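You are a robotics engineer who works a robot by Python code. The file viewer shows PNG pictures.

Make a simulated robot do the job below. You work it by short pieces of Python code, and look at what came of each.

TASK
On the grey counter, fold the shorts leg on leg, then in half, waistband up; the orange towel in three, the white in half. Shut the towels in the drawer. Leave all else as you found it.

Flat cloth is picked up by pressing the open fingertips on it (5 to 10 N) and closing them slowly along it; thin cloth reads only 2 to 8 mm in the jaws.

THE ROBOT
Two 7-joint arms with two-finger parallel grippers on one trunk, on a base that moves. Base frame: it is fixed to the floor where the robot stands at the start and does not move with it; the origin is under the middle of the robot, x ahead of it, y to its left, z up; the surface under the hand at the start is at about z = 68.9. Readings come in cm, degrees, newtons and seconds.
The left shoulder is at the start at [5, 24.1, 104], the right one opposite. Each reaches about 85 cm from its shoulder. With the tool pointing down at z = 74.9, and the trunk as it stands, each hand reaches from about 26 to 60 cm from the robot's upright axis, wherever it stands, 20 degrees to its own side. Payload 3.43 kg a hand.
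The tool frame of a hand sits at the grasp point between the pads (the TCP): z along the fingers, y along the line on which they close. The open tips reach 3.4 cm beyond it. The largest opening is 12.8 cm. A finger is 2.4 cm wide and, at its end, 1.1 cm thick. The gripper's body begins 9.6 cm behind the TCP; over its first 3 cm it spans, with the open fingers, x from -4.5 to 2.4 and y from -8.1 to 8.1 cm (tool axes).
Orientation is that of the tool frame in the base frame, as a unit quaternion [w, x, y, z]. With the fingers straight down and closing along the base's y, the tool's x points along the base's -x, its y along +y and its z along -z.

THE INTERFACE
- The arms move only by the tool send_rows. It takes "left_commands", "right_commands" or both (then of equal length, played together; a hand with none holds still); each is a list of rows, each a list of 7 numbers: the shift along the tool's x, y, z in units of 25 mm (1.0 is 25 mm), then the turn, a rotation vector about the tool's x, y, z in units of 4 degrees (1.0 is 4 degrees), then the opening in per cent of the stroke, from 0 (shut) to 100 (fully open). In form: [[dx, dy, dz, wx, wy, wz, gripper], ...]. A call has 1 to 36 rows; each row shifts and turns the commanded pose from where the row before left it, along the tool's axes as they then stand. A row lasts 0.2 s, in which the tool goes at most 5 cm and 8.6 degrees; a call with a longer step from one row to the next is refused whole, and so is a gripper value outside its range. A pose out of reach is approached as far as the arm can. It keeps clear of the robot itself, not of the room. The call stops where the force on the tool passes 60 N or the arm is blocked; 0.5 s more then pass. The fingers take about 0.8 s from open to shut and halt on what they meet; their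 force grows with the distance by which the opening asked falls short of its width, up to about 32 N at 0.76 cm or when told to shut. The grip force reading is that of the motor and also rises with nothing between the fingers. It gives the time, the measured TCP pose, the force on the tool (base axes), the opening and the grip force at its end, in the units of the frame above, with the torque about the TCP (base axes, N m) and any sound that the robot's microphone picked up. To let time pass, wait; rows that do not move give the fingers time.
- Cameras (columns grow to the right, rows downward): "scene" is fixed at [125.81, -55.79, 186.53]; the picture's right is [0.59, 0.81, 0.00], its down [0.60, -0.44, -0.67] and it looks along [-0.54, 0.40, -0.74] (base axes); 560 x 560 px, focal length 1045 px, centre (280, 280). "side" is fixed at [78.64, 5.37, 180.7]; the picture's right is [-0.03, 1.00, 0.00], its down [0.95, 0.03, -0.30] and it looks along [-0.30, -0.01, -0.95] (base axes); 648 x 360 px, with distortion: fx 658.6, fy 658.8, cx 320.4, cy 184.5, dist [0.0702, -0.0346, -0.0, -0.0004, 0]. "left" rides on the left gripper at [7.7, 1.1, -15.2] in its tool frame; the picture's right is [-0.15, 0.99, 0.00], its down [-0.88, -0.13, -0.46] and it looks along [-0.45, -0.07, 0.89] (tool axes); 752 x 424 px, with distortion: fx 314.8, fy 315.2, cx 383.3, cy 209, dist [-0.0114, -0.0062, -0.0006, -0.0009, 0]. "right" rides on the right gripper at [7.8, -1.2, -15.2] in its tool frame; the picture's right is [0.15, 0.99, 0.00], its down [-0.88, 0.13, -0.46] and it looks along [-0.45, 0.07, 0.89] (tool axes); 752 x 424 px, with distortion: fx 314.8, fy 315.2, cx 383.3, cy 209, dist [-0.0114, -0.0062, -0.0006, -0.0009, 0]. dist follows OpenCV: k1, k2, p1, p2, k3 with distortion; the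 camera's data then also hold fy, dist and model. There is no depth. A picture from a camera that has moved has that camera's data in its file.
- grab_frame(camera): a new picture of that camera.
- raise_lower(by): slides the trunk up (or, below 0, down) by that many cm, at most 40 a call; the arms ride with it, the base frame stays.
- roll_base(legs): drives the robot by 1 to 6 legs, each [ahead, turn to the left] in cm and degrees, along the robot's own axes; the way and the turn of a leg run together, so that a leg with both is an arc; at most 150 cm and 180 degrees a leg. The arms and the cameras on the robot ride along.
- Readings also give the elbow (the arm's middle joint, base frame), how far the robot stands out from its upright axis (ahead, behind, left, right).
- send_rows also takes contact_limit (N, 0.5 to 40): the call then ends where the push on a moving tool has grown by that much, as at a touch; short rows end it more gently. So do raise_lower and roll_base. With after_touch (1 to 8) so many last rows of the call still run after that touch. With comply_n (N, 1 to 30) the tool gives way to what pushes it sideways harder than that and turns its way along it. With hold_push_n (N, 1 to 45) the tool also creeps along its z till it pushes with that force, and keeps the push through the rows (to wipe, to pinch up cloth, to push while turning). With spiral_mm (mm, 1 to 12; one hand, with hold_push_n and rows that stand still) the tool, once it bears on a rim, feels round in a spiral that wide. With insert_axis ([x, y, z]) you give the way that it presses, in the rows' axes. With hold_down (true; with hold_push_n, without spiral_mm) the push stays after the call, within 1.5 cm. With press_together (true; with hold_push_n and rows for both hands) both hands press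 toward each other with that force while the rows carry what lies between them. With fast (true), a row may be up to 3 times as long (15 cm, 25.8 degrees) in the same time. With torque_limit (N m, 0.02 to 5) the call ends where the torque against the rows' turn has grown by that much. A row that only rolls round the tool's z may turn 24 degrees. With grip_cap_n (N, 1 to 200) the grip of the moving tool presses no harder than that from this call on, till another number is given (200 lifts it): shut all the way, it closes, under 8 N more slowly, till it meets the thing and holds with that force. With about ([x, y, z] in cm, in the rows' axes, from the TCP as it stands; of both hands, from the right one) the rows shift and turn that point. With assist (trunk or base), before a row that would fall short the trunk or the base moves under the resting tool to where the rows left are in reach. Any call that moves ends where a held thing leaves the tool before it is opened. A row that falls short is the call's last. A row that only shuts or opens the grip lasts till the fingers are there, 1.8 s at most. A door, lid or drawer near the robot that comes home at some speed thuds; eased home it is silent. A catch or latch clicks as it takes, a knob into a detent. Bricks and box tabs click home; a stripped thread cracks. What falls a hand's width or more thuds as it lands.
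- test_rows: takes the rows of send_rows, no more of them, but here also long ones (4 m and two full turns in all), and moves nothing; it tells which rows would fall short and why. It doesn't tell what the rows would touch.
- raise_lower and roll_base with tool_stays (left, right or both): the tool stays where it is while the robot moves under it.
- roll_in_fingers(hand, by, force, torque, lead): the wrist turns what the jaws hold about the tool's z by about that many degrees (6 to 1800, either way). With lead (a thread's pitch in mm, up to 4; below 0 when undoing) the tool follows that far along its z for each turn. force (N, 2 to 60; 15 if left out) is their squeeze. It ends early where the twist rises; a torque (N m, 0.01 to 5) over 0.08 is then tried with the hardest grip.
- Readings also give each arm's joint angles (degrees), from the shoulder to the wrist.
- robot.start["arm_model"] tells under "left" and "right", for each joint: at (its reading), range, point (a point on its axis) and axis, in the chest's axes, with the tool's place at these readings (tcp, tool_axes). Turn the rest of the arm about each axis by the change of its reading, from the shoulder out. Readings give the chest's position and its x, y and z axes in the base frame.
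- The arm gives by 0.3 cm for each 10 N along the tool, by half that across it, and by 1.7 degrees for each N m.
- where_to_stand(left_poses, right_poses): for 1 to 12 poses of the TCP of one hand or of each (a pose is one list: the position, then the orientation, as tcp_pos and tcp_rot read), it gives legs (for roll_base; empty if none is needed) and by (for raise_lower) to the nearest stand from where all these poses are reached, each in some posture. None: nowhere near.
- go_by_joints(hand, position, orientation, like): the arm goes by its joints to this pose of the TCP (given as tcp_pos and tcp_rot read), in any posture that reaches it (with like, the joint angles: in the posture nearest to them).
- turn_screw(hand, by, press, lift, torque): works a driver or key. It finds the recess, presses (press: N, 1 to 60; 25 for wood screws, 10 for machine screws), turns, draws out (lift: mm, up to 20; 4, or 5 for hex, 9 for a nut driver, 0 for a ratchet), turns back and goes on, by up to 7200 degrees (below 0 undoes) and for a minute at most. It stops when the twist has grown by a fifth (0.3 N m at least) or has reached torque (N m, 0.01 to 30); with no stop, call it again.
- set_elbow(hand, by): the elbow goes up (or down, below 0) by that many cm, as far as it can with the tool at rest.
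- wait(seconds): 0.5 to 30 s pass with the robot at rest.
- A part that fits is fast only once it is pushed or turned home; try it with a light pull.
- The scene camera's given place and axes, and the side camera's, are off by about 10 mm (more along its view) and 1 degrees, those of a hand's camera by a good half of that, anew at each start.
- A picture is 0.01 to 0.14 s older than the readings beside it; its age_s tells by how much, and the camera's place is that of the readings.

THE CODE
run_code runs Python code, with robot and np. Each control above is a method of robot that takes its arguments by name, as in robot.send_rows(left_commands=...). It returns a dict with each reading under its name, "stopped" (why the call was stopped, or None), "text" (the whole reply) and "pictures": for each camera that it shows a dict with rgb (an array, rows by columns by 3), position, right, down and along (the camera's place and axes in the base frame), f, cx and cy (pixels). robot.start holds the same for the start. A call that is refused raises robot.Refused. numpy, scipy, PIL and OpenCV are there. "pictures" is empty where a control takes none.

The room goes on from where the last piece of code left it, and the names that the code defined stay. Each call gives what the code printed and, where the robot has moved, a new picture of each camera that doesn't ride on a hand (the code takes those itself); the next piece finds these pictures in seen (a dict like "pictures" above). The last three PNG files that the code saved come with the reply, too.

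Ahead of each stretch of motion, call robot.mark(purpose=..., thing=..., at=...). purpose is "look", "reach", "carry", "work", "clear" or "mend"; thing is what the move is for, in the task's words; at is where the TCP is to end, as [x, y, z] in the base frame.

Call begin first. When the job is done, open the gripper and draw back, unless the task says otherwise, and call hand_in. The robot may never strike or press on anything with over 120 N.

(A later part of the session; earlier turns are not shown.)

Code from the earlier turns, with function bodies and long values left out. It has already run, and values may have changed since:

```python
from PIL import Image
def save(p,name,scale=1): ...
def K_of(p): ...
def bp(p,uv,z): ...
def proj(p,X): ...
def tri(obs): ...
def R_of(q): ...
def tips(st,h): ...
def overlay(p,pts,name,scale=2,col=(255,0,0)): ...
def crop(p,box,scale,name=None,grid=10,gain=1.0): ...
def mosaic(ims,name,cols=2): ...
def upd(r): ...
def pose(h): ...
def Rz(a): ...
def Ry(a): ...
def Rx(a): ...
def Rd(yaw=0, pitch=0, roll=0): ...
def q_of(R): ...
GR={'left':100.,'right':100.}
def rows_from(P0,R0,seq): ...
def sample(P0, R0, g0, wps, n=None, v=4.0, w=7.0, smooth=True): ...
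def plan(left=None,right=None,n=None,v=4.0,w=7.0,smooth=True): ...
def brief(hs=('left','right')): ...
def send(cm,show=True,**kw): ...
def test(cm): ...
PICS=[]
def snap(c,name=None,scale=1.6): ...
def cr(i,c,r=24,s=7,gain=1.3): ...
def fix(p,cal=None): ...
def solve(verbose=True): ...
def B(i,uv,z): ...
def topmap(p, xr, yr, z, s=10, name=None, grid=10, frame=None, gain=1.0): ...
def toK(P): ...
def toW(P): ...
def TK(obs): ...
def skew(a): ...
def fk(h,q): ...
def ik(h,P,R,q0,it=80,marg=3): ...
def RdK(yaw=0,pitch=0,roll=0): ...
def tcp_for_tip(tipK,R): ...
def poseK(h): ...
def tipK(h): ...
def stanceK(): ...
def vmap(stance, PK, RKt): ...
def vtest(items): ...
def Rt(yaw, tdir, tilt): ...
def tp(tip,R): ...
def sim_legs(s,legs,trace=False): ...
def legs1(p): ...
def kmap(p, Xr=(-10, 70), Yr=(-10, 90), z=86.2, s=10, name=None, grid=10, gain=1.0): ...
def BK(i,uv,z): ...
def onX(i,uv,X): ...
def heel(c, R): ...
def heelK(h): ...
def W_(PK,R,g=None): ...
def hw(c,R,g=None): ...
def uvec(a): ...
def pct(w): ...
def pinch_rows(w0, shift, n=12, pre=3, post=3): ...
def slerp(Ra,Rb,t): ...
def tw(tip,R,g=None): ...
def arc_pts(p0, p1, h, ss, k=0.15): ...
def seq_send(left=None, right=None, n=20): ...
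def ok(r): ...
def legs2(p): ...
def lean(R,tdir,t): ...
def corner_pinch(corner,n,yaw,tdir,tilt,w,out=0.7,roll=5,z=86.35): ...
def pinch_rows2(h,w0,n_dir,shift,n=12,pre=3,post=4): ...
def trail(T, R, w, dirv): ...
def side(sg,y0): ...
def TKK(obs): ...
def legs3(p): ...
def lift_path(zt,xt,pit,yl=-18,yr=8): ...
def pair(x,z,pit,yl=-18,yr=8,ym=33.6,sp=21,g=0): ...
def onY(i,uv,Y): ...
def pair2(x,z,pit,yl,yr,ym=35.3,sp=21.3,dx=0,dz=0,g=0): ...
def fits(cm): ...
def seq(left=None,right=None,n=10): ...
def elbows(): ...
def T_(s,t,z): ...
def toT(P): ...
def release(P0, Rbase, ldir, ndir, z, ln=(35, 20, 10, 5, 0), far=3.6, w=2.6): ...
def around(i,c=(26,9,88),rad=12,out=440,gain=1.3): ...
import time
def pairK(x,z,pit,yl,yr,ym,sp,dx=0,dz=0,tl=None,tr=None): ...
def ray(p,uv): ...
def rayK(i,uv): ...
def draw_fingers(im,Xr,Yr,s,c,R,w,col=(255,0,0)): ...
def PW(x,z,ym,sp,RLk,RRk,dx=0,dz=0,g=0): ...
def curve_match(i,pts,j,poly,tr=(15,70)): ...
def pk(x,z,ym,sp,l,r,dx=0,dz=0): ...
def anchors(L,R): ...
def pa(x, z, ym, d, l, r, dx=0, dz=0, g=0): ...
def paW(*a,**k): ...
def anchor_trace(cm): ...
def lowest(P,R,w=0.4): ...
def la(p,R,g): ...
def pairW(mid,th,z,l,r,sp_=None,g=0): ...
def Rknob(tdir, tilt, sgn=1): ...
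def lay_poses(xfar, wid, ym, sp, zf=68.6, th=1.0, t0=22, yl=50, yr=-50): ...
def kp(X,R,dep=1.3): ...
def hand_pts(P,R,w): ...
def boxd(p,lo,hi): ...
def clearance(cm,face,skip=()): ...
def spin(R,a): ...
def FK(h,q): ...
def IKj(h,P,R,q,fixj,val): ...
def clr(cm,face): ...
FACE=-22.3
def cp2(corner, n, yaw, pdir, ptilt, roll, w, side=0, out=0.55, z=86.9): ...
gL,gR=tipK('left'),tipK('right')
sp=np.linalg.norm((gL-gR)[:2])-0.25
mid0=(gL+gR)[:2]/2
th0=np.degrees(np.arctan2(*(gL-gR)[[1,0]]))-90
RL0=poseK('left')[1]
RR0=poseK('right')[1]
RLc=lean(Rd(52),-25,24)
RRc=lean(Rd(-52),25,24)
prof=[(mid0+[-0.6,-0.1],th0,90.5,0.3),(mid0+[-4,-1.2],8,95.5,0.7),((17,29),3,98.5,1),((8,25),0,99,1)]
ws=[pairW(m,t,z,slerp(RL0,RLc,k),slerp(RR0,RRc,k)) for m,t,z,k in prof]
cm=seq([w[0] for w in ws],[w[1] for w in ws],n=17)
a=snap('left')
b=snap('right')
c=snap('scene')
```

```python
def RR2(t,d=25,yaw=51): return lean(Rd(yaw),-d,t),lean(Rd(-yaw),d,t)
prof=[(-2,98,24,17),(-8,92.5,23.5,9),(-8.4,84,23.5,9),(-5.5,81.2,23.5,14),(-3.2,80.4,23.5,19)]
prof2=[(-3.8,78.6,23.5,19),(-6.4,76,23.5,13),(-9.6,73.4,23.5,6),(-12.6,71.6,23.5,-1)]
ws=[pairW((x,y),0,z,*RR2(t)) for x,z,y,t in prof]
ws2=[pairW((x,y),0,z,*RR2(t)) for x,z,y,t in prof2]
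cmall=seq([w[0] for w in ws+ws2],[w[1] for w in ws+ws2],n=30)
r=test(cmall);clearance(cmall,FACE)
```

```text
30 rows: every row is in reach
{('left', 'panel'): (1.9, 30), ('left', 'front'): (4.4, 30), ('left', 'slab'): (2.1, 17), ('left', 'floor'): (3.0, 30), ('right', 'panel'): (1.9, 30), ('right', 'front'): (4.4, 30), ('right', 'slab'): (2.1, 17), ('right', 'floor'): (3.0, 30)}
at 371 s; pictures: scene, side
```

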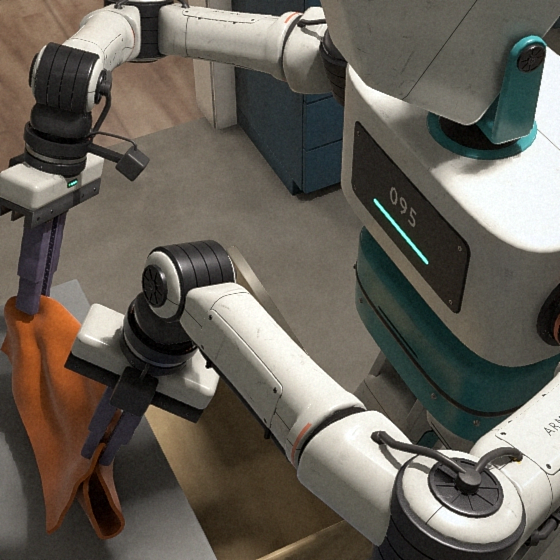

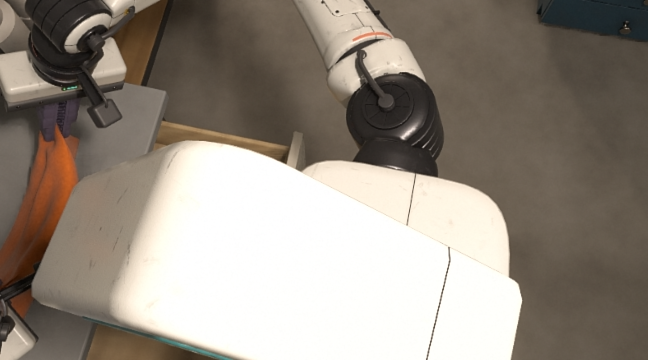

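```python
prof=[(-2,98,24,17),(-8,92.5,23.5,9),(-8.4,85,23.5,9),(-6,82.2,23.5,14),(-3.2,81.6,23.5,19)]
ws=[pairW((x,y),0,z,*RR2(t)) for x,z,y,t in prof]
cm=seq([w[0] for w in ws],[w[1] for w in ws],n=21)
r=test(cm);clearance(cm,FACE)
if ok(r):
    send(cm);print(tipK('left'),tipK('right'))
    time.sleep(0.5)
    a=snap('left','l.png');b=snap('right','r.png');c=snap('scene')
    Image.fromarray(crop(c,(100,300,340,560),3.6,grid=20,gain=1.6)).save('a.png')
```

```text
21 rows: every row is in reach
{('left', 'slab'): (1.9, 21), ('right', 'slab'): (1.9, 21)}
left P [ 68.87 -22.89  84.71] z [-0.19 -0.26 -0.95] y [ 0.73  0.61 -0.32] F [-1.3, 1.7, -1.6] w 0.74 gf 29.9 elb [99.3, -27.4, 117.8] J [95.0, 14.0, -112.4, 120.4, -117.2, 67.4, -15.2]
right P [ 46.83 -18.72  84.82] z [ 0.08 -0.31 -0.95] y [ 0.47 -0.83  0.31] F [0.0, -1.0, 1.2] w 0.77 gf 11.9 elb [21.6, 7.6, 108.8] J [49.8, 70.9, -67.9, 137.6, -122.8, 73.8, -62.3]
t 375.3 base [76.43, 12.79, -99.9] chest [76.16, 12.7, 115.92] stopped None
[-3.15 34.22 81.5 ] [-3.21 12.73 81.6 ]
pic 183 left
pic 184 right
pic 185 scene
at 376 s; pictures: scene, side, l.png, r.png, a.png
```

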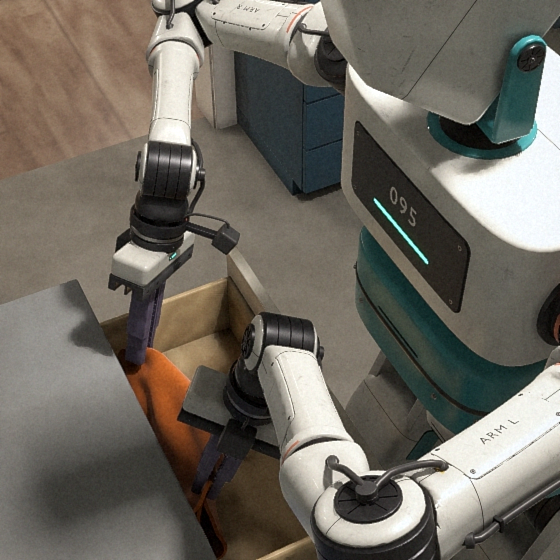

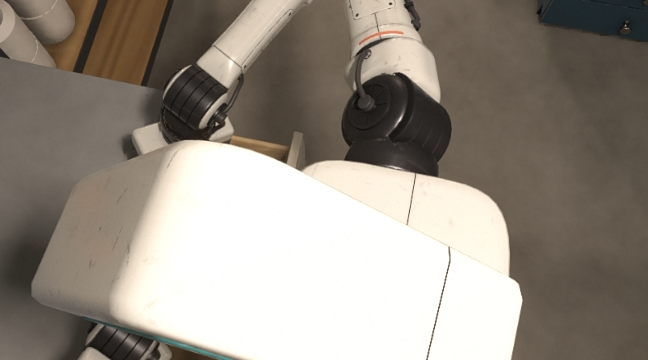

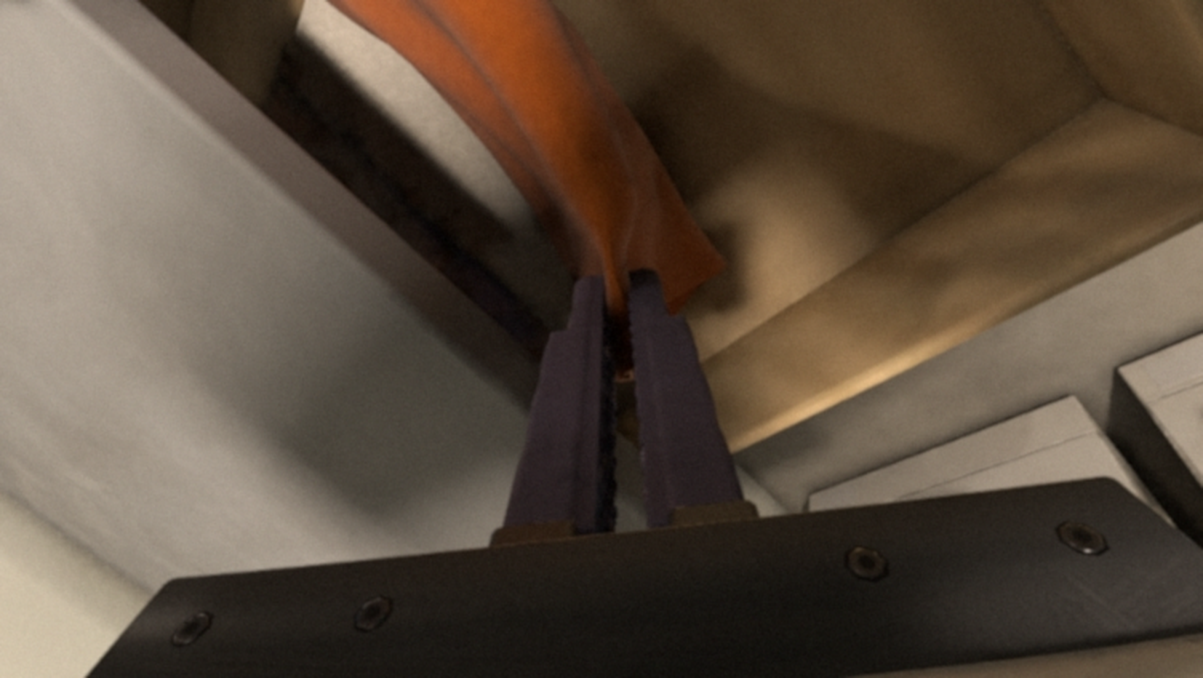

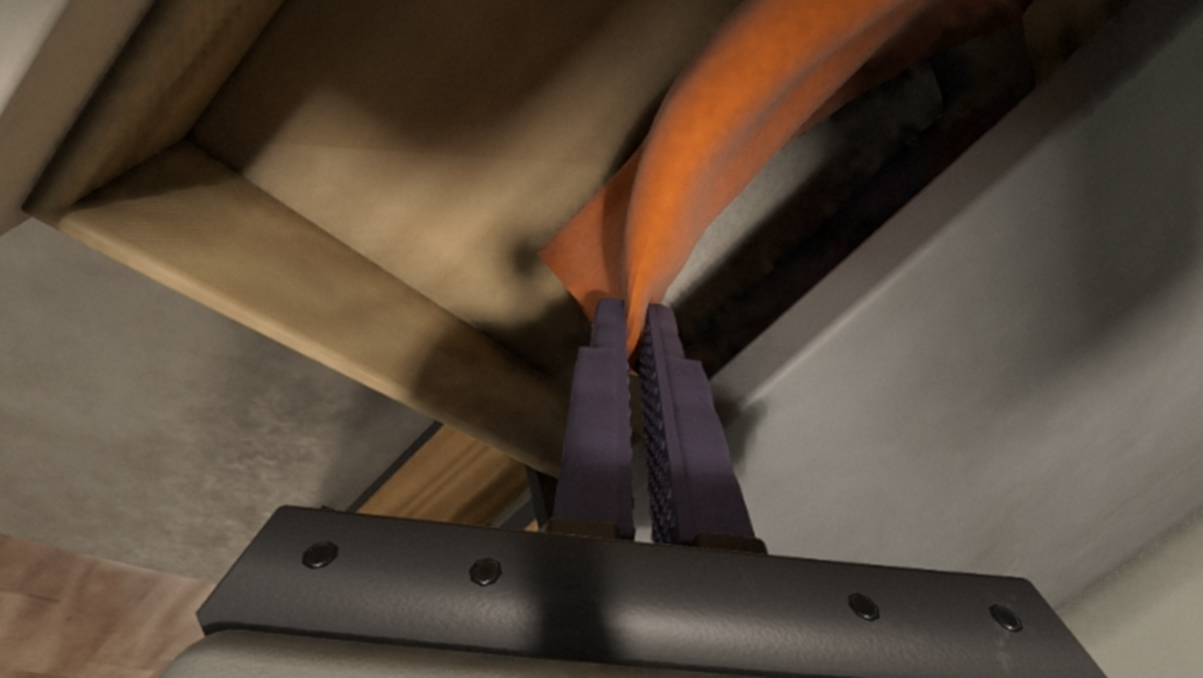

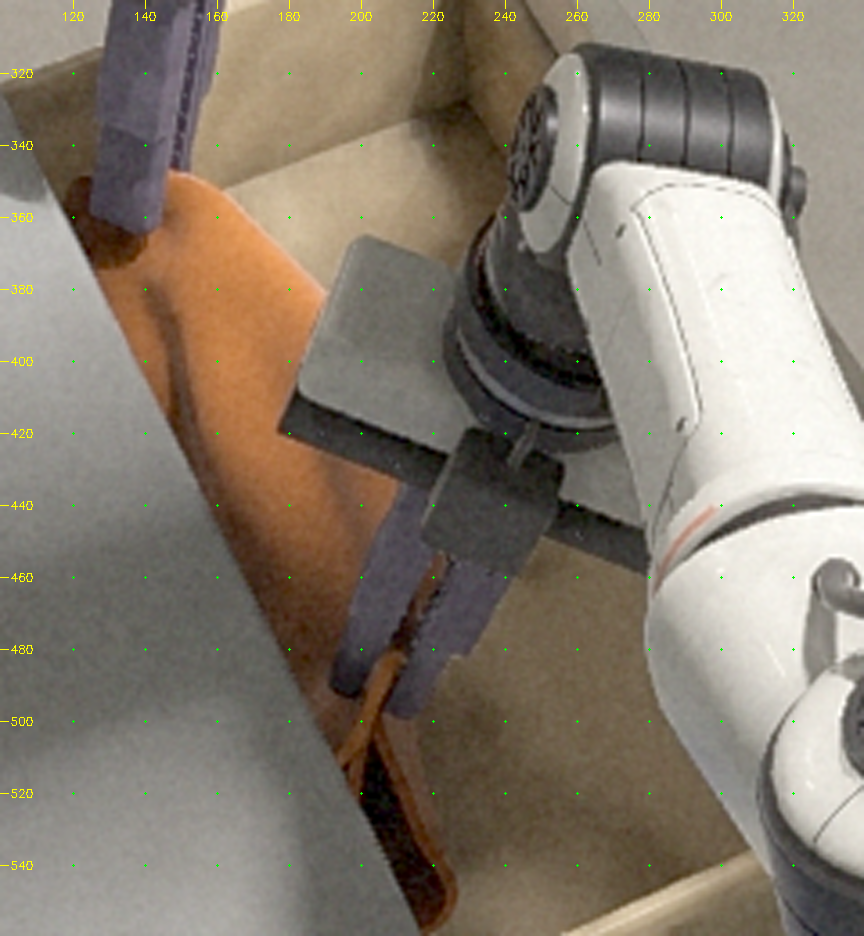

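```python
prof2=[(-3.6,79.6,23.5,19),(-6.4,77.2,23.5,13),(-9.6,74.4,23.5,6),(-12.5,71.8,23.5,-1)]
ws2=[pairW((x,y),0,z,*RR2(t)) for x,z,y,t in prof2]
cm=seq([w[0] for w in ws2],[w[1] for w in ws2],n=16)
r=test(cm);clearance(cm,FACE)
if ok(r):
    send(cm);print(tipK('left'),tipK('right'))
    a=snap('left','l.png');b=snap('right','r.png');c=snap('scene')
    mosaic([kmap(PICS[i],(-22,8),(4,43),70.2,17,None,2,1.9) for i in (a['id'],b['id'],c['id'])],'m.png',2)
```

```text
16 rows: every row is in reach
{('left', 'panel'): (2.1, 16), ('left', 'front'): (4.5, 16), ('left', 'slab'): (2.0, 1), ('left', 'floor'): (3.2, 16), ('right', 'panel'): (2.1, 16), ('right', 'front'): (4.5, 16), ('right', 'slab'): (2.0, 1), ('right', 'floor'): (3.2, 16)}
left P [ 69.84 -14.75  75.2 ] z [ 0.01  0.01 -1.  ] y [0.76 0.65 0.01] F [-0.4, -0.7, 0.3] w 0.74 gf 29.5 elb [94.5, -26.8, 110.8] J [82.2, 4.9, -116.4, 108.8, -106.3, 67.7, -20.7]
right P [ 48.89 -10.74  75.17] z [-0.    0.02 -1.  ] y [ 0.48 -0.88 -0.02] F [-0.6, -0.1, 1.1] w 0.77 gf 11.6 elb [24.0, 4.9, 103.5] J [42.0, 60.0, -77.2, 131.1, -126.1, 84.0, -58.1]
t 379.6 base [76.43, 12.79, -99.9] chest [76.16, 12.7, 115.93] stopped None
[-12.36  34.19  71.8 ] [-12.48  12.8   71.77]
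pic 186 left
pic 187 right
pic 188 scene
at 380 s; pictures: scene, side, l.png, r.png, m.png
```

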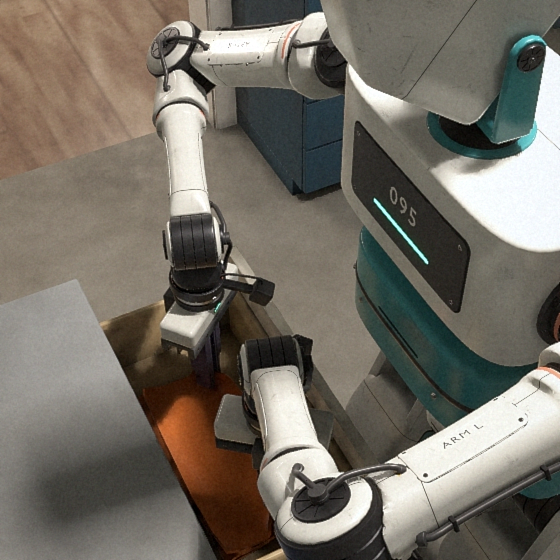

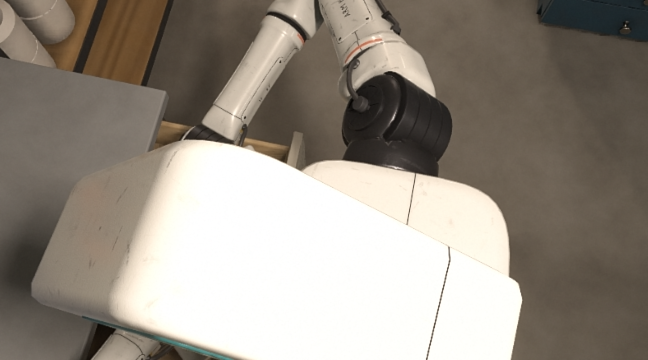

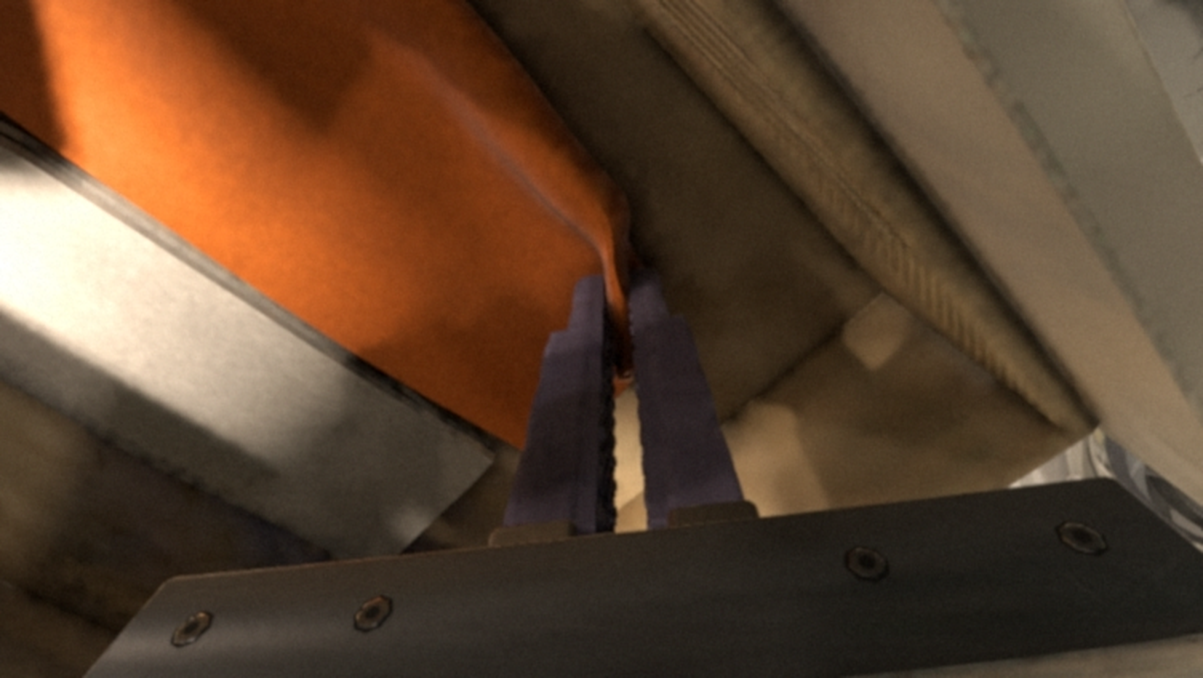

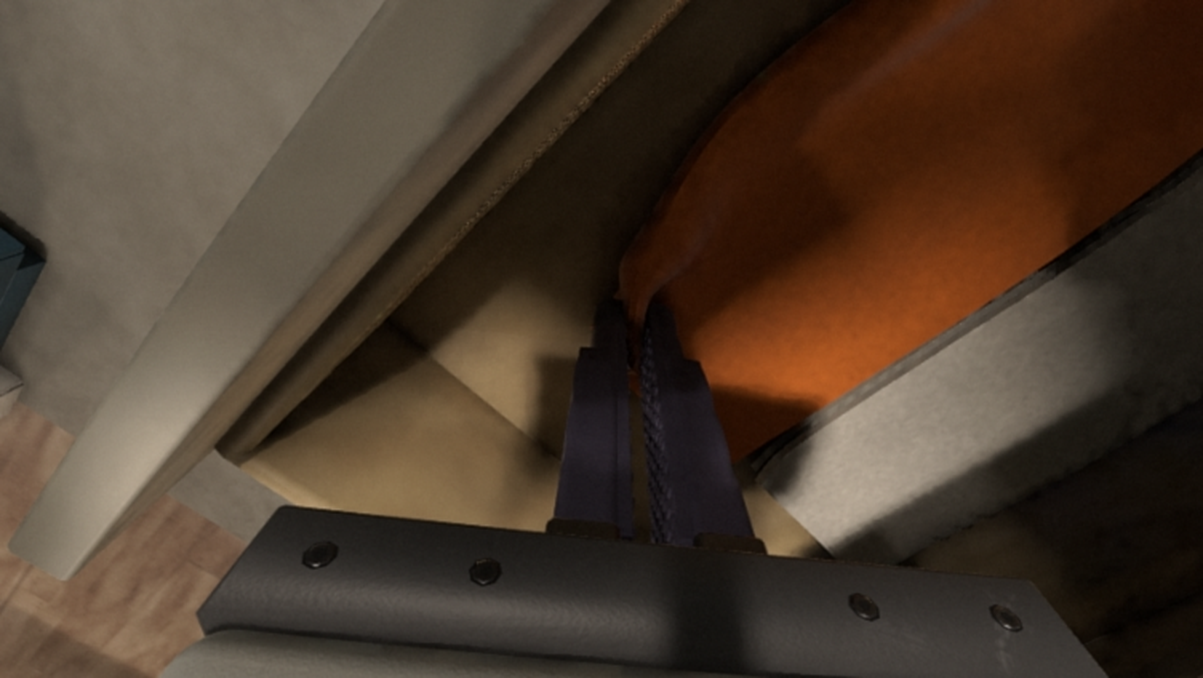

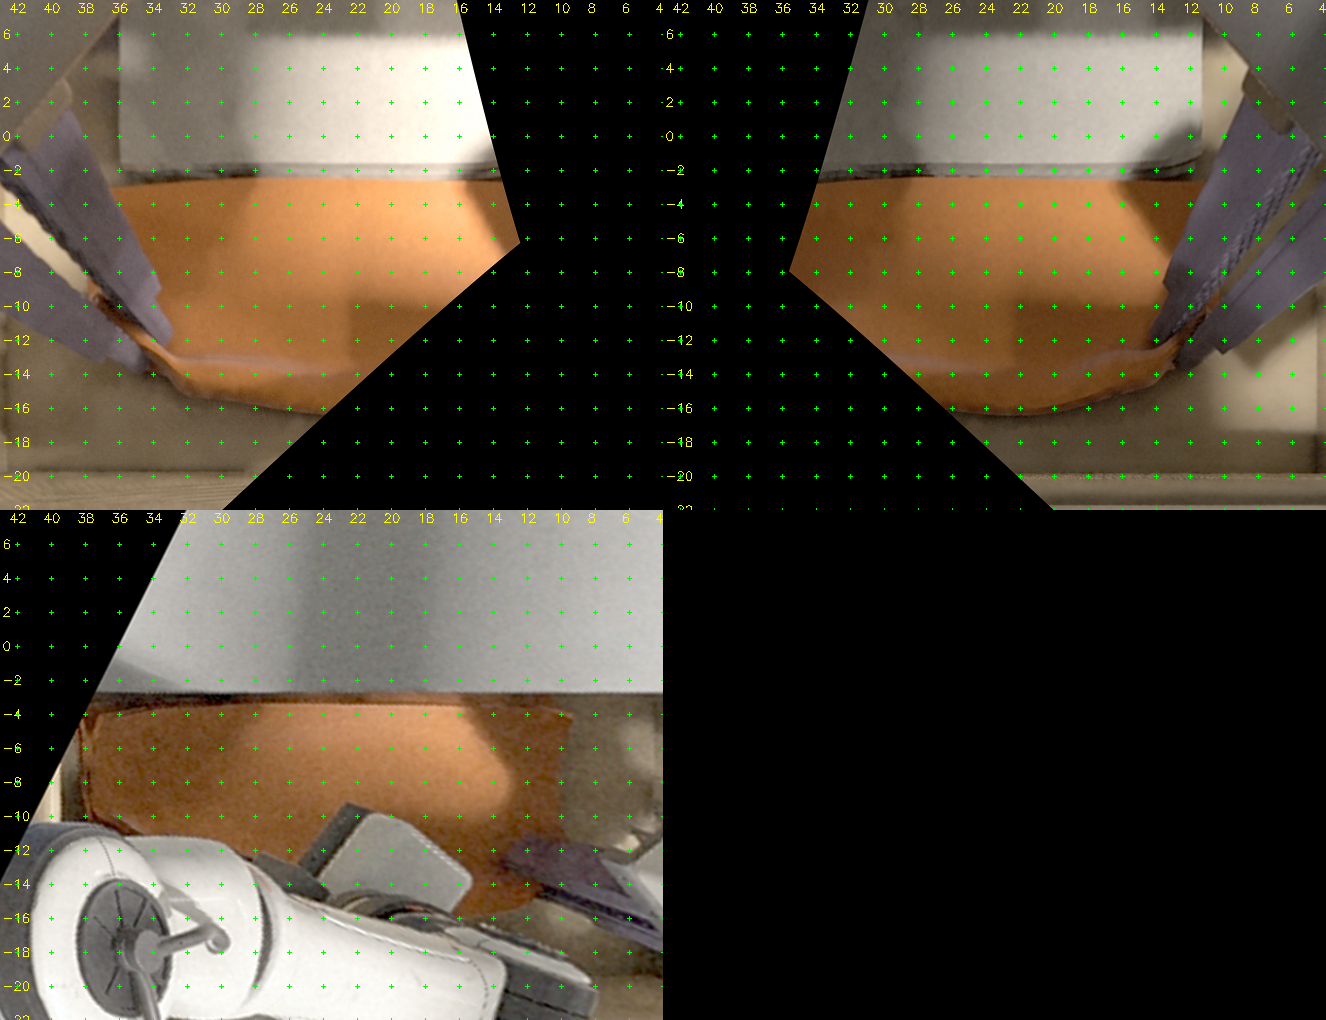

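```python
L0=tipK('left');R0=tipK('right')
def rel2(P0,Rb,ldir,ndir,z,far=2.8,w=2.6):
    n=uvec(ndir);W=[]
    for d,zz,l,ww in ((0.0,z+.6,-3,1.8),(1.0,z+.25,-6,w),(far*.8,z,-8,w),(far+.2,z+.6,-8,w),(far,z+4.5,-6,w+.4)):
        W.append(trail(np.array([P0[0],P0[1],0])-n*(d-0.35)+[0,0,zz],lean(Rb,ldir,l),ww,n))
    return W
Lw=rel2(L0,Rd(46),-25,-48,70.9)+[tw([-11,38,84],Rt(50,0,0),pct(3.4)),tw([-5,40,94],Rt(55,-20,6),pct(3.4))]
Rw=rel2(R0,Rd(-46),25,48,70.9)+[tw([-11,9.5,84],Rt(-50,0,0),pct(3.4)),tw([-5,12,94],Rt(-55,20,6),pct(3.4))]
cm=seq(Lw,Rw,24)
r=test(cm);clearance(cm,FACE)
```

```text
24 rows: every row is in reach
{('left', 'panel'): (2.1, 1), ('left', 'front'): (1.5, 16), ('left', 'wallL'): (3.6, 14), ('left', 'slab'): (3.1, 2), ('left', 'floor'): (2.1, 10), ('right', 'panel'): (2.1, 1), ('right', 'front'): (1.4, 16), ('right', 'wallR'): (3.6, 14), ('right', 'slab'): (3.1, 1), ('right', 'floor'): (2.1, 10)}
at 380 s; pictures: scene, side
```

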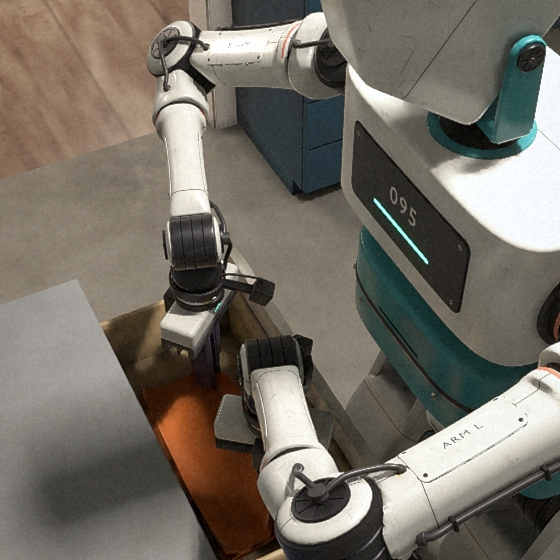

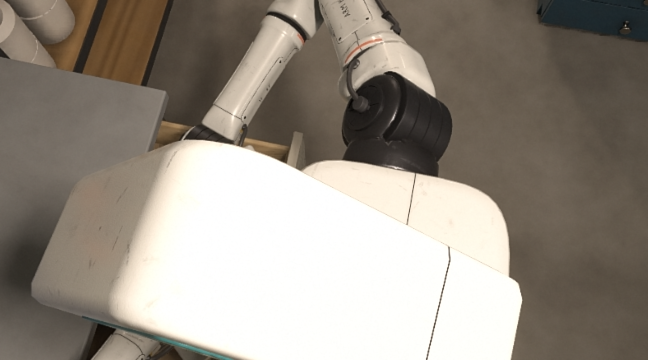

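```python
robot.mark(purpose='clear',thing='orange towel',at=Lw[-1][0].tolist())
send(cm);print(tipK('left'),tipK('right'))
a=snap('left','l.png');b=snap('right','r.png');c=snap('scene')
mosaic([kmap(PICS[i],(-22,8),(4,43),70.2,17,None,2,1.9) for i in (a['id'],b['id'],c['id'])],'m.png',2)
```

```text
left P [ 74.43 -22.66  97.28] z [-0.05 -0.08 -1.  ] y [ 0.72  0.69 -0.09] F [0.8, 0.5, 0.0] w 3.53 gf 0.0 elb [105.0, -25.7, 124.4] J [107.8, 24.4, -97.6, 119.7, -81.1, 80.4, -31.8]
right P [ 46.65 -17.52  97.43] z [ 0.01 -0.1  -0.99] y [ 0.41 -0.91  0.1 ] F [-0.4, -0.3, 0.2] w 3.36 gf 0.1 elb [22.7, 1.1, 111.7] J [71.5, 61.6, -57.6, 132.9, -90.3, 103.8, -56.0]
t 385.6 base [76.43, 12.79, -99.9] chest [76.17, 12.7, 115.81] stopped None
[-5.09 40.01 93.9 ] [-5.01 11.98 94.05]
pic 189 left
pic 190 right
pic 191 scene
at 386 s; pictures: scene, side, l.png, r.png, m.png
```

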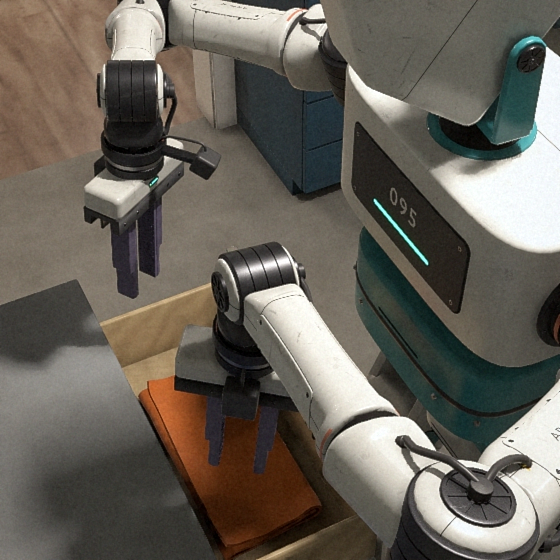

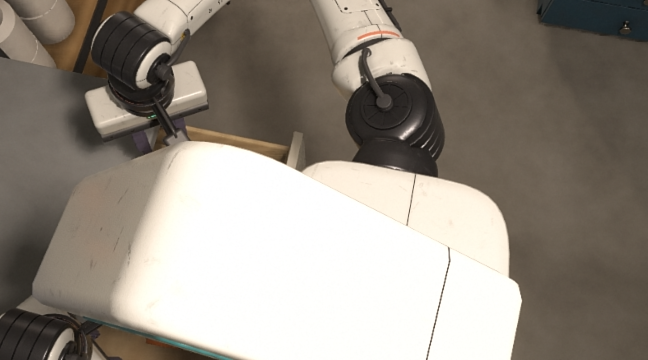

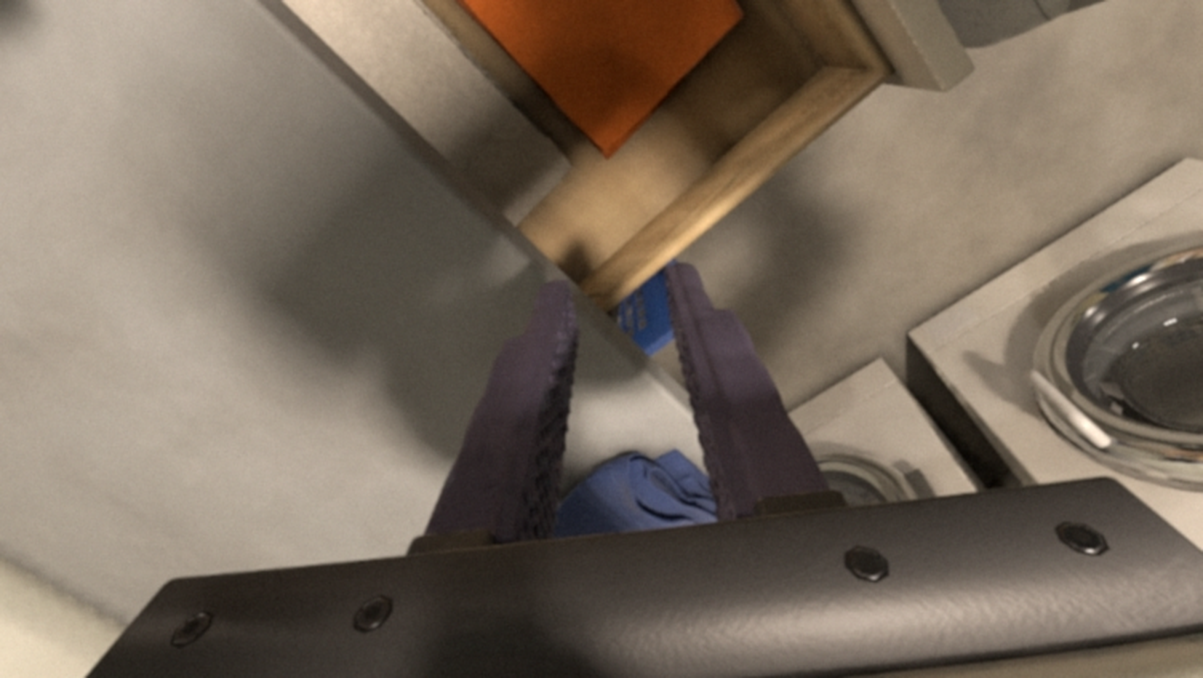

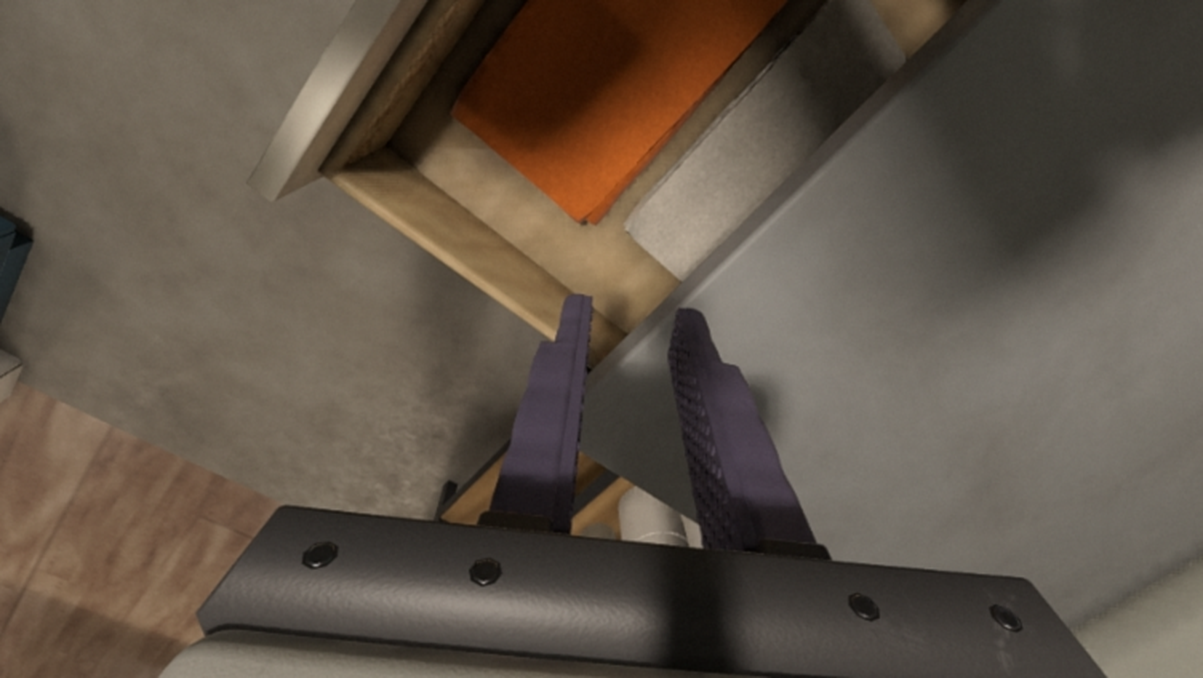

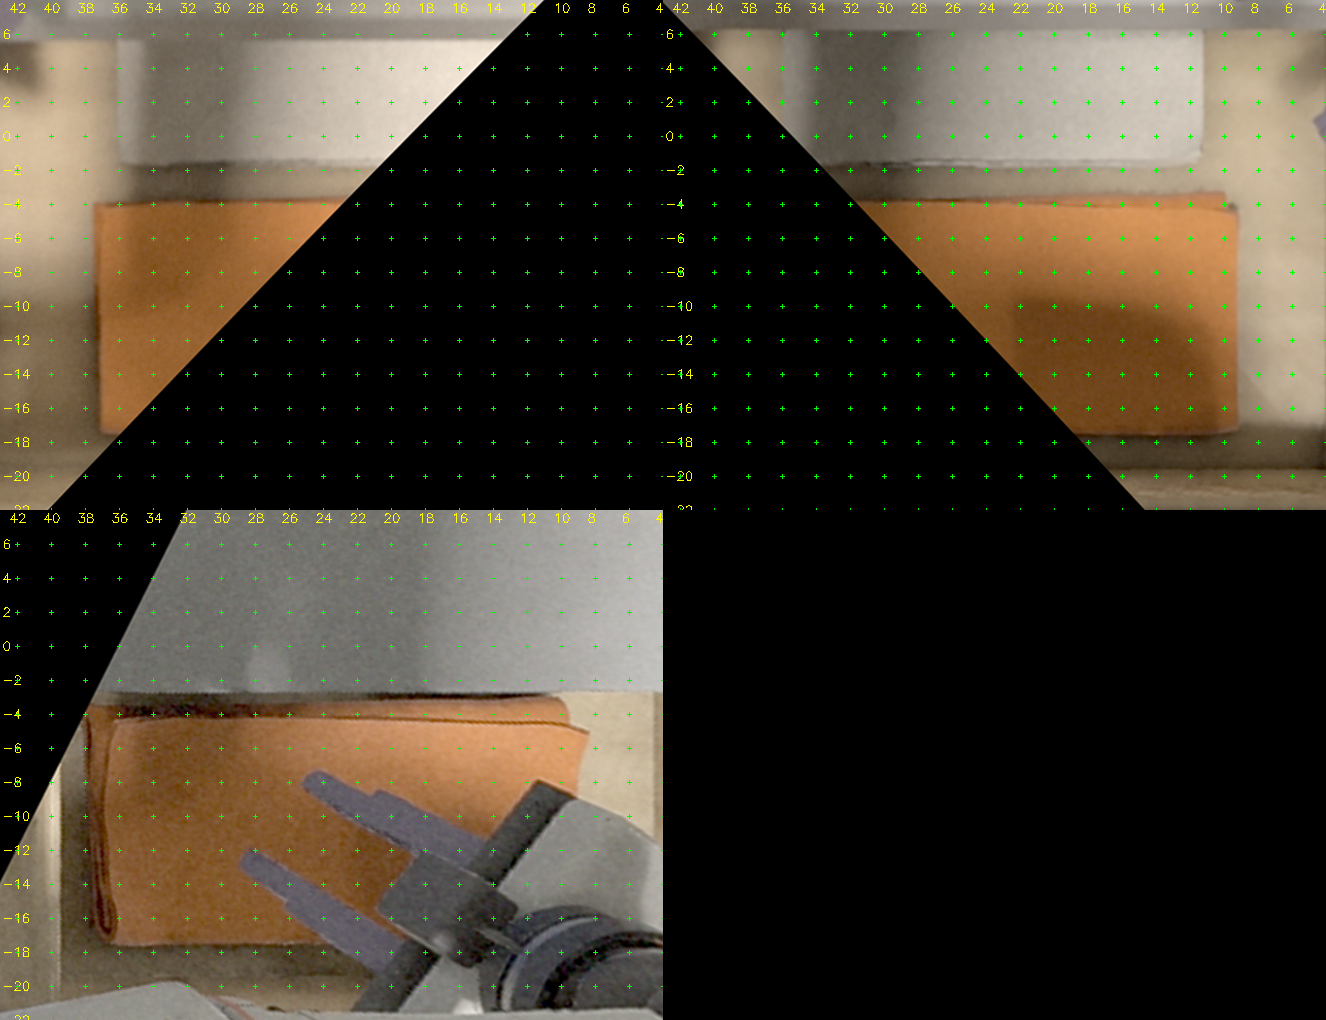

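```python
Rp=Rt(35,-25,30)
def front_x(R,w=0.3): return max((R@np.array([a,b,0]))[0] for a in(-1.2,1.2) for b in(-w/2-1.1,w/2+1.1))
off=front_x(Rp);print(off)
robot.mark(purpose='reach',thing='drawer',at=tw([FACE-off-1,31.5,77],Rp)[0].tolist())
r=upd(robot.roll_base(legs=[[-21,0]]));print(r['stopped'],stanceK(),tipK('left'),tipK('right'))
a=snap('left','l.png');b=snap('right');d=snap('side')
Lw=[tw([-28,35,86.5],slerp(poseK('left')[1],Rp,.6),pct(1)),tw([-27.5,32,79],Rp,0),tw([FACE-off-0.8,31.5,77],Rp,0)]
cm=seq(Lw,None,n=11)
r=test(cm);clearance(cm,FACE)
full=plan(left=Lw+[tw([0.4-off,31.5,77],Rp,0),tw([-12,33,84],Rp,pct(8))],n=30);r2=test(full)
mosaic([kmap(d,(-26,8),(0,46),70.2,17,None,2,1.3),kmap(b,(-26,8),(0,46),70.2,17,None,2,1.5)],'m.png')
```

```text
1.4956562580165602
None [-61.7   35.45   0.57] [-26.49  39.71  93.94] [-26.54  11.71  94.05]
pic 192 left
pic 193 right
pic 194 side
11 rows: every row is in reach
{('left', 'panel'): (0.9, 11), ('left', 'front'): (2.5, 11)}
30 rows: every row is in reach
at 388 s; pictures: scene, side, l.png, m.png
```

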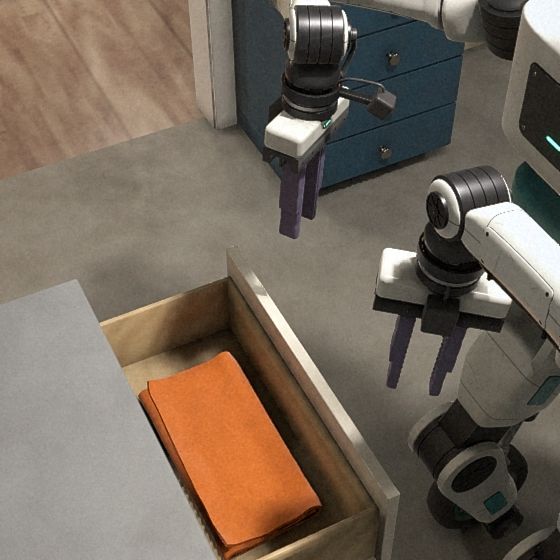

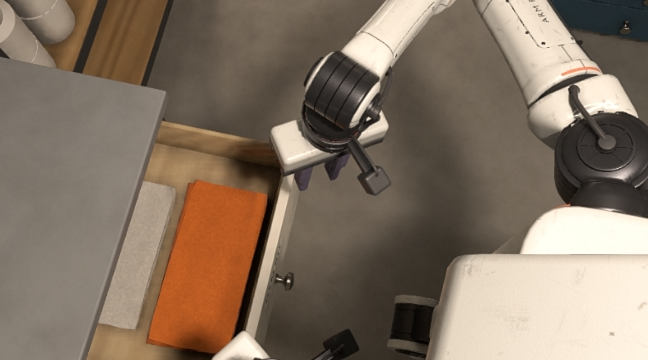

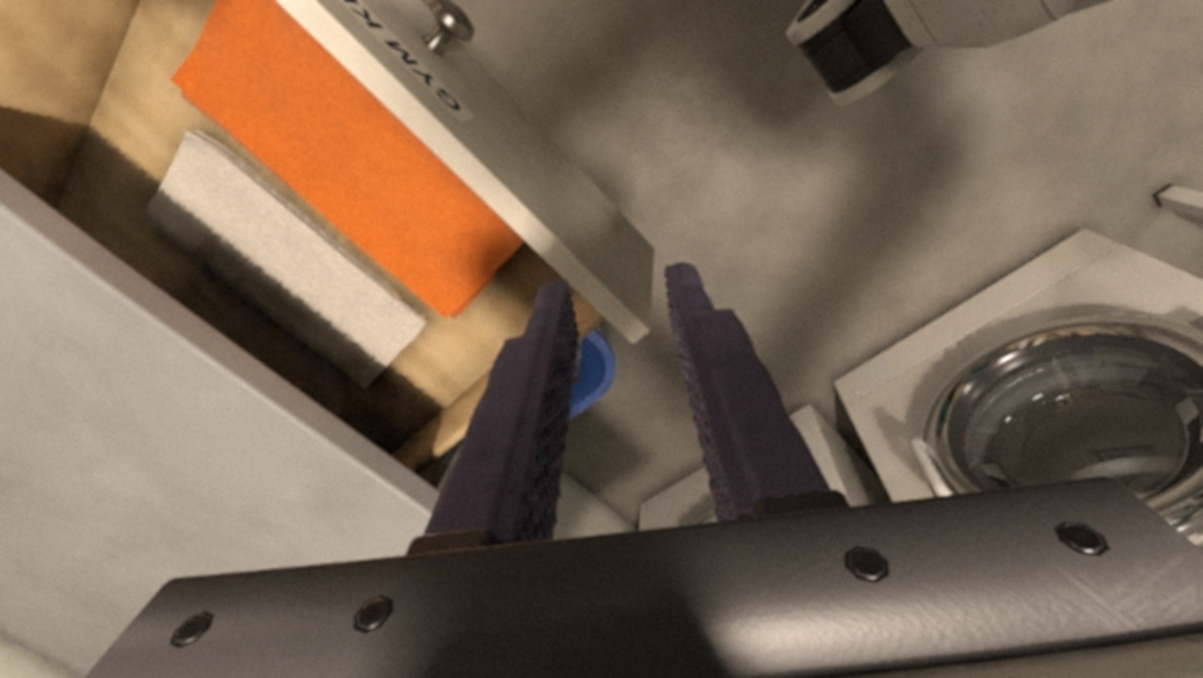

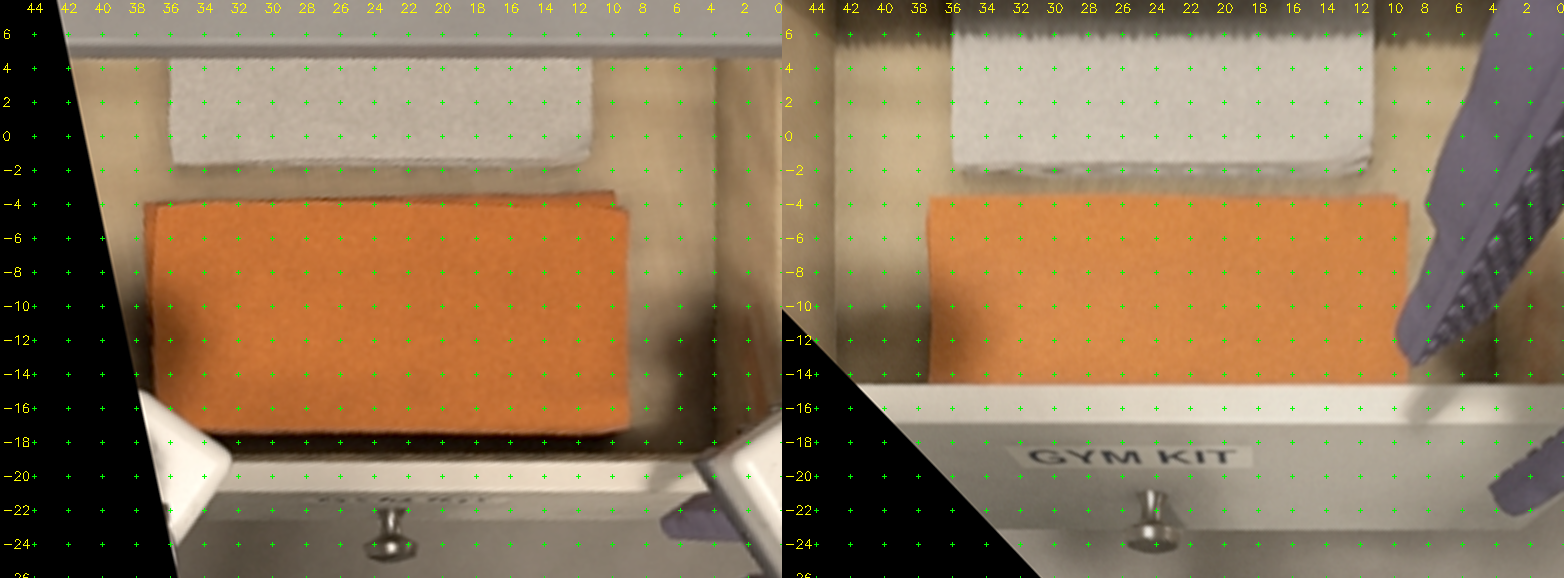

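```python
send(cm,show=False)
P0,R0=poseK('left');x0=tipK('left')[0];print(tipK('left'))
n=18;wt=np.ones(n);wt[:4]=[.3,.4,.6,.85];wt[-4:]=[.85,.65,.45,.3];wt*=((0.2-off-1.5)-x0)/wt.sum()
v=R0.T@np.array([1.,0,0])/2.5
cm={'left_commands':[[*map(float,v*s),0,0,0,0] for s in wt]}
r=test(cm);clearance(cm,0.2,skip=('panel','front','wallR','wallL','floor'))
if ok(r):
    robot.mark(purpose='work',thing='drawer',at=tw([0.2-off,31.5,77],Rp)[0].tolist())
    r=send(cm);print(tipK('left'),r.get('heard'))
    if not r['stopped']:
        r=send({'left_commands':[[*map(float,v*0.3),0,0,0,0] for _ in range(8)]},contact_limit=9)
        print(tipK('left'),tipK('left')[0]+off,r.get('heard'))
    a=snap('left','l.png');d=snap('side')
```

```text
[-24.53  31.45  77.04]
18 rows: every row is in reach
{('left', 'slab'): (3.1, 18)}
left P [ 66.45 -22.2   79.98] z [-0.29 -0.4  -0.87] y [ 0.84  0.32 -0.43] F [-1.9, 2.4, -1.2] w 0.0 gf 24.8 elb [98.4, -6.1, 115.8] J [91.7, 5.2, -122.7, 77.6, -111.7, 40.6, -55.5]
t 394.6 base [80.0, 33.9, -100.2] chest [79.95, 33.86, 115.91] stopped None
[-2.86 31.46 77.03] None
left P [ 66.15 -23.89  80.  ] z [-0.29 -0.4  -0.87] y [ 0.85  0.32 -0.43] F [-0.7, 2.7, -1.4] w 0.0 gf 24.5 elb [97.9, -6.0, 115.2] J [90.6, 4.4, -121.8, 72.6, -107.8, 39.8, -61.4]
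t 396.9 base [79.99, 33.89, -100.2] chest [79.96, 33.87, 115.9] stopped stopped in row 8 (left hand): the force on the tool changed by as much as was asked; the commanded pose now lies on the row's line, as far along as the tool got
[-1.15 31.47 77.04] 0.34247706285848567 thud
pic 195 left
pic 196 side
at 397 s; pictures: scene, side, l.png
```

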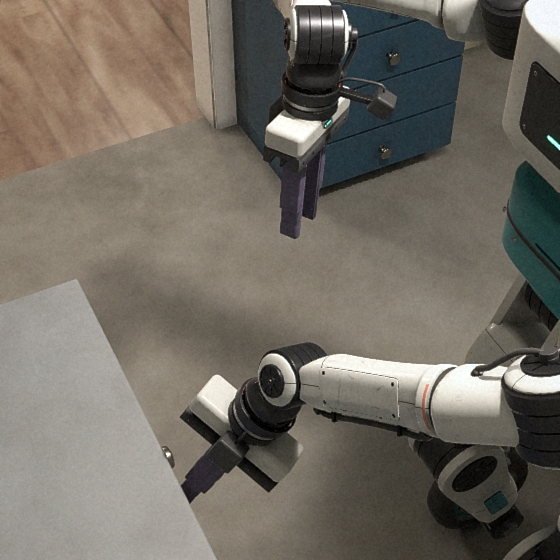

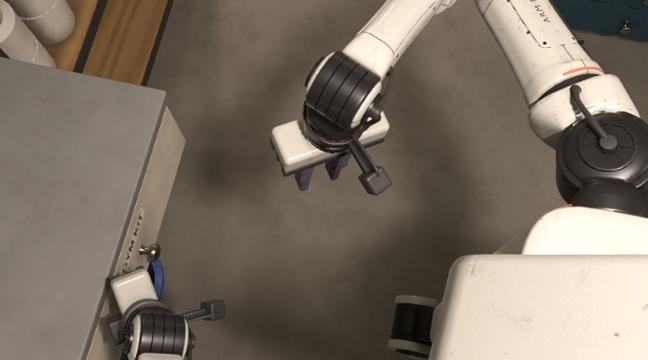

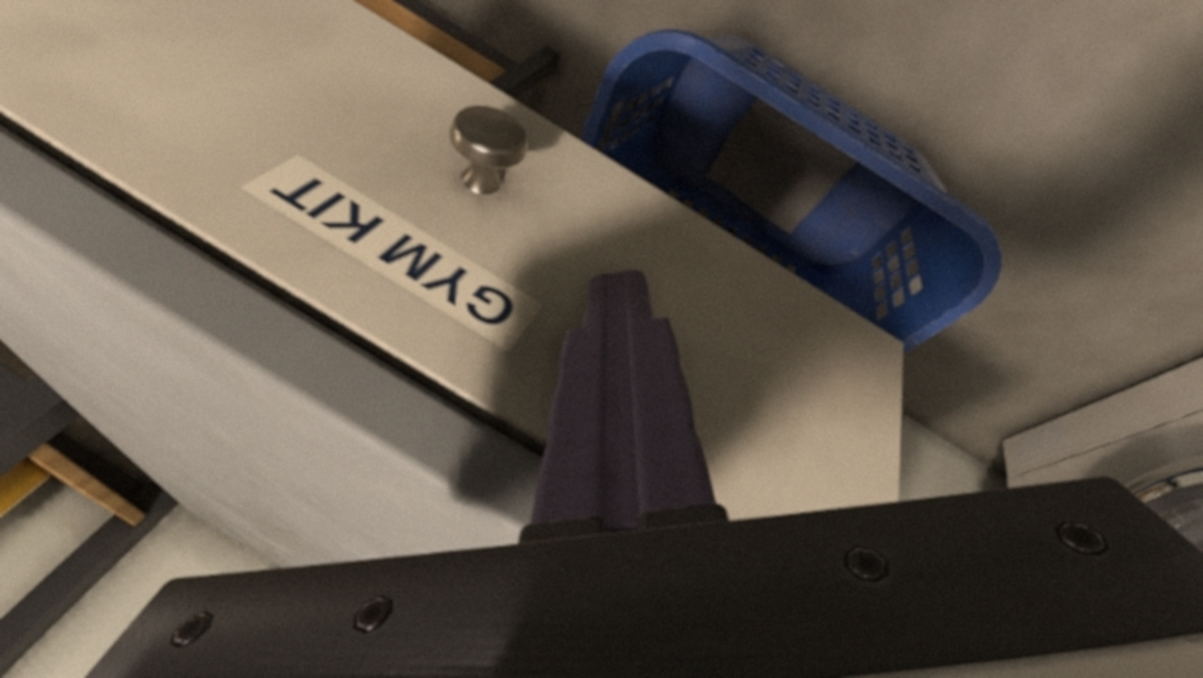

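```python
Rend=Rt(25,25,20)
Lw=[tw([-7,33,80],Rp,pct(2)),tw([-12,41,93],slerp(Rp,Rend,.6),pct(8)),tw([-11,50,104],Rend,100)]
cmL=plan(left=Lw,n=13)
cm={'left_commands':cmL['left_commands'],'right_commands':[[0,0,0,0,0,0,float(np.interp(k,[0,8],[GR['right'],100]))] for k in range(13)]}
r=test(cm);clearance(cm,0.2,skip=('front','wallR','wallL','floor'))
if ok(r):
    robot.mark(purpose='clear',thing='drawer',at=Lw[-1][0].tolist())
    send(cm)
    a=snap('left','l.png');b=snap('right','r.png');d=snap('side')
    kmap(a,(-4,36),(42,88),87.5,18,'m.png',5,1.3)
```

```text
13 rows: every row is in reach
{('left', 'panel'): (1.4, 1), ('left', 'slab'): (2.7, 1)}
left P [ 84.9  -17.58 107.14] z [ 0.09 -0.34 -0.94] y [ 0.97  0.26 -0.  ] F [-0.5, 0.8, -2.5] w 12.79 gf 0.0 elb [111.0, 0.2, 133.2] J [129.1, 27.0, -114.3, 101.0, -77.3, 80.4, -87.8]
right P [50.31  3.73 97.38] z [ 0.02 -0.1  -0.99] y [ 0.4  -0.91  0.1 ] F [0.1, -1.5, 1.8] w 12.77 gf 0.0 elb [26.5, 22.6, 111.7] J [71.3, 61.8, -57.6, 132.8, -90.3, 103.6, -56.3]
t 399.8 base [80.0, 33.9, -100.2] chest [79.96, 33.86, 115.86] stopped None
pic 197 left
pic 198 right
pic 199 side
at 400 s; pictures: scene, side, l.png, r.png, m.png
```

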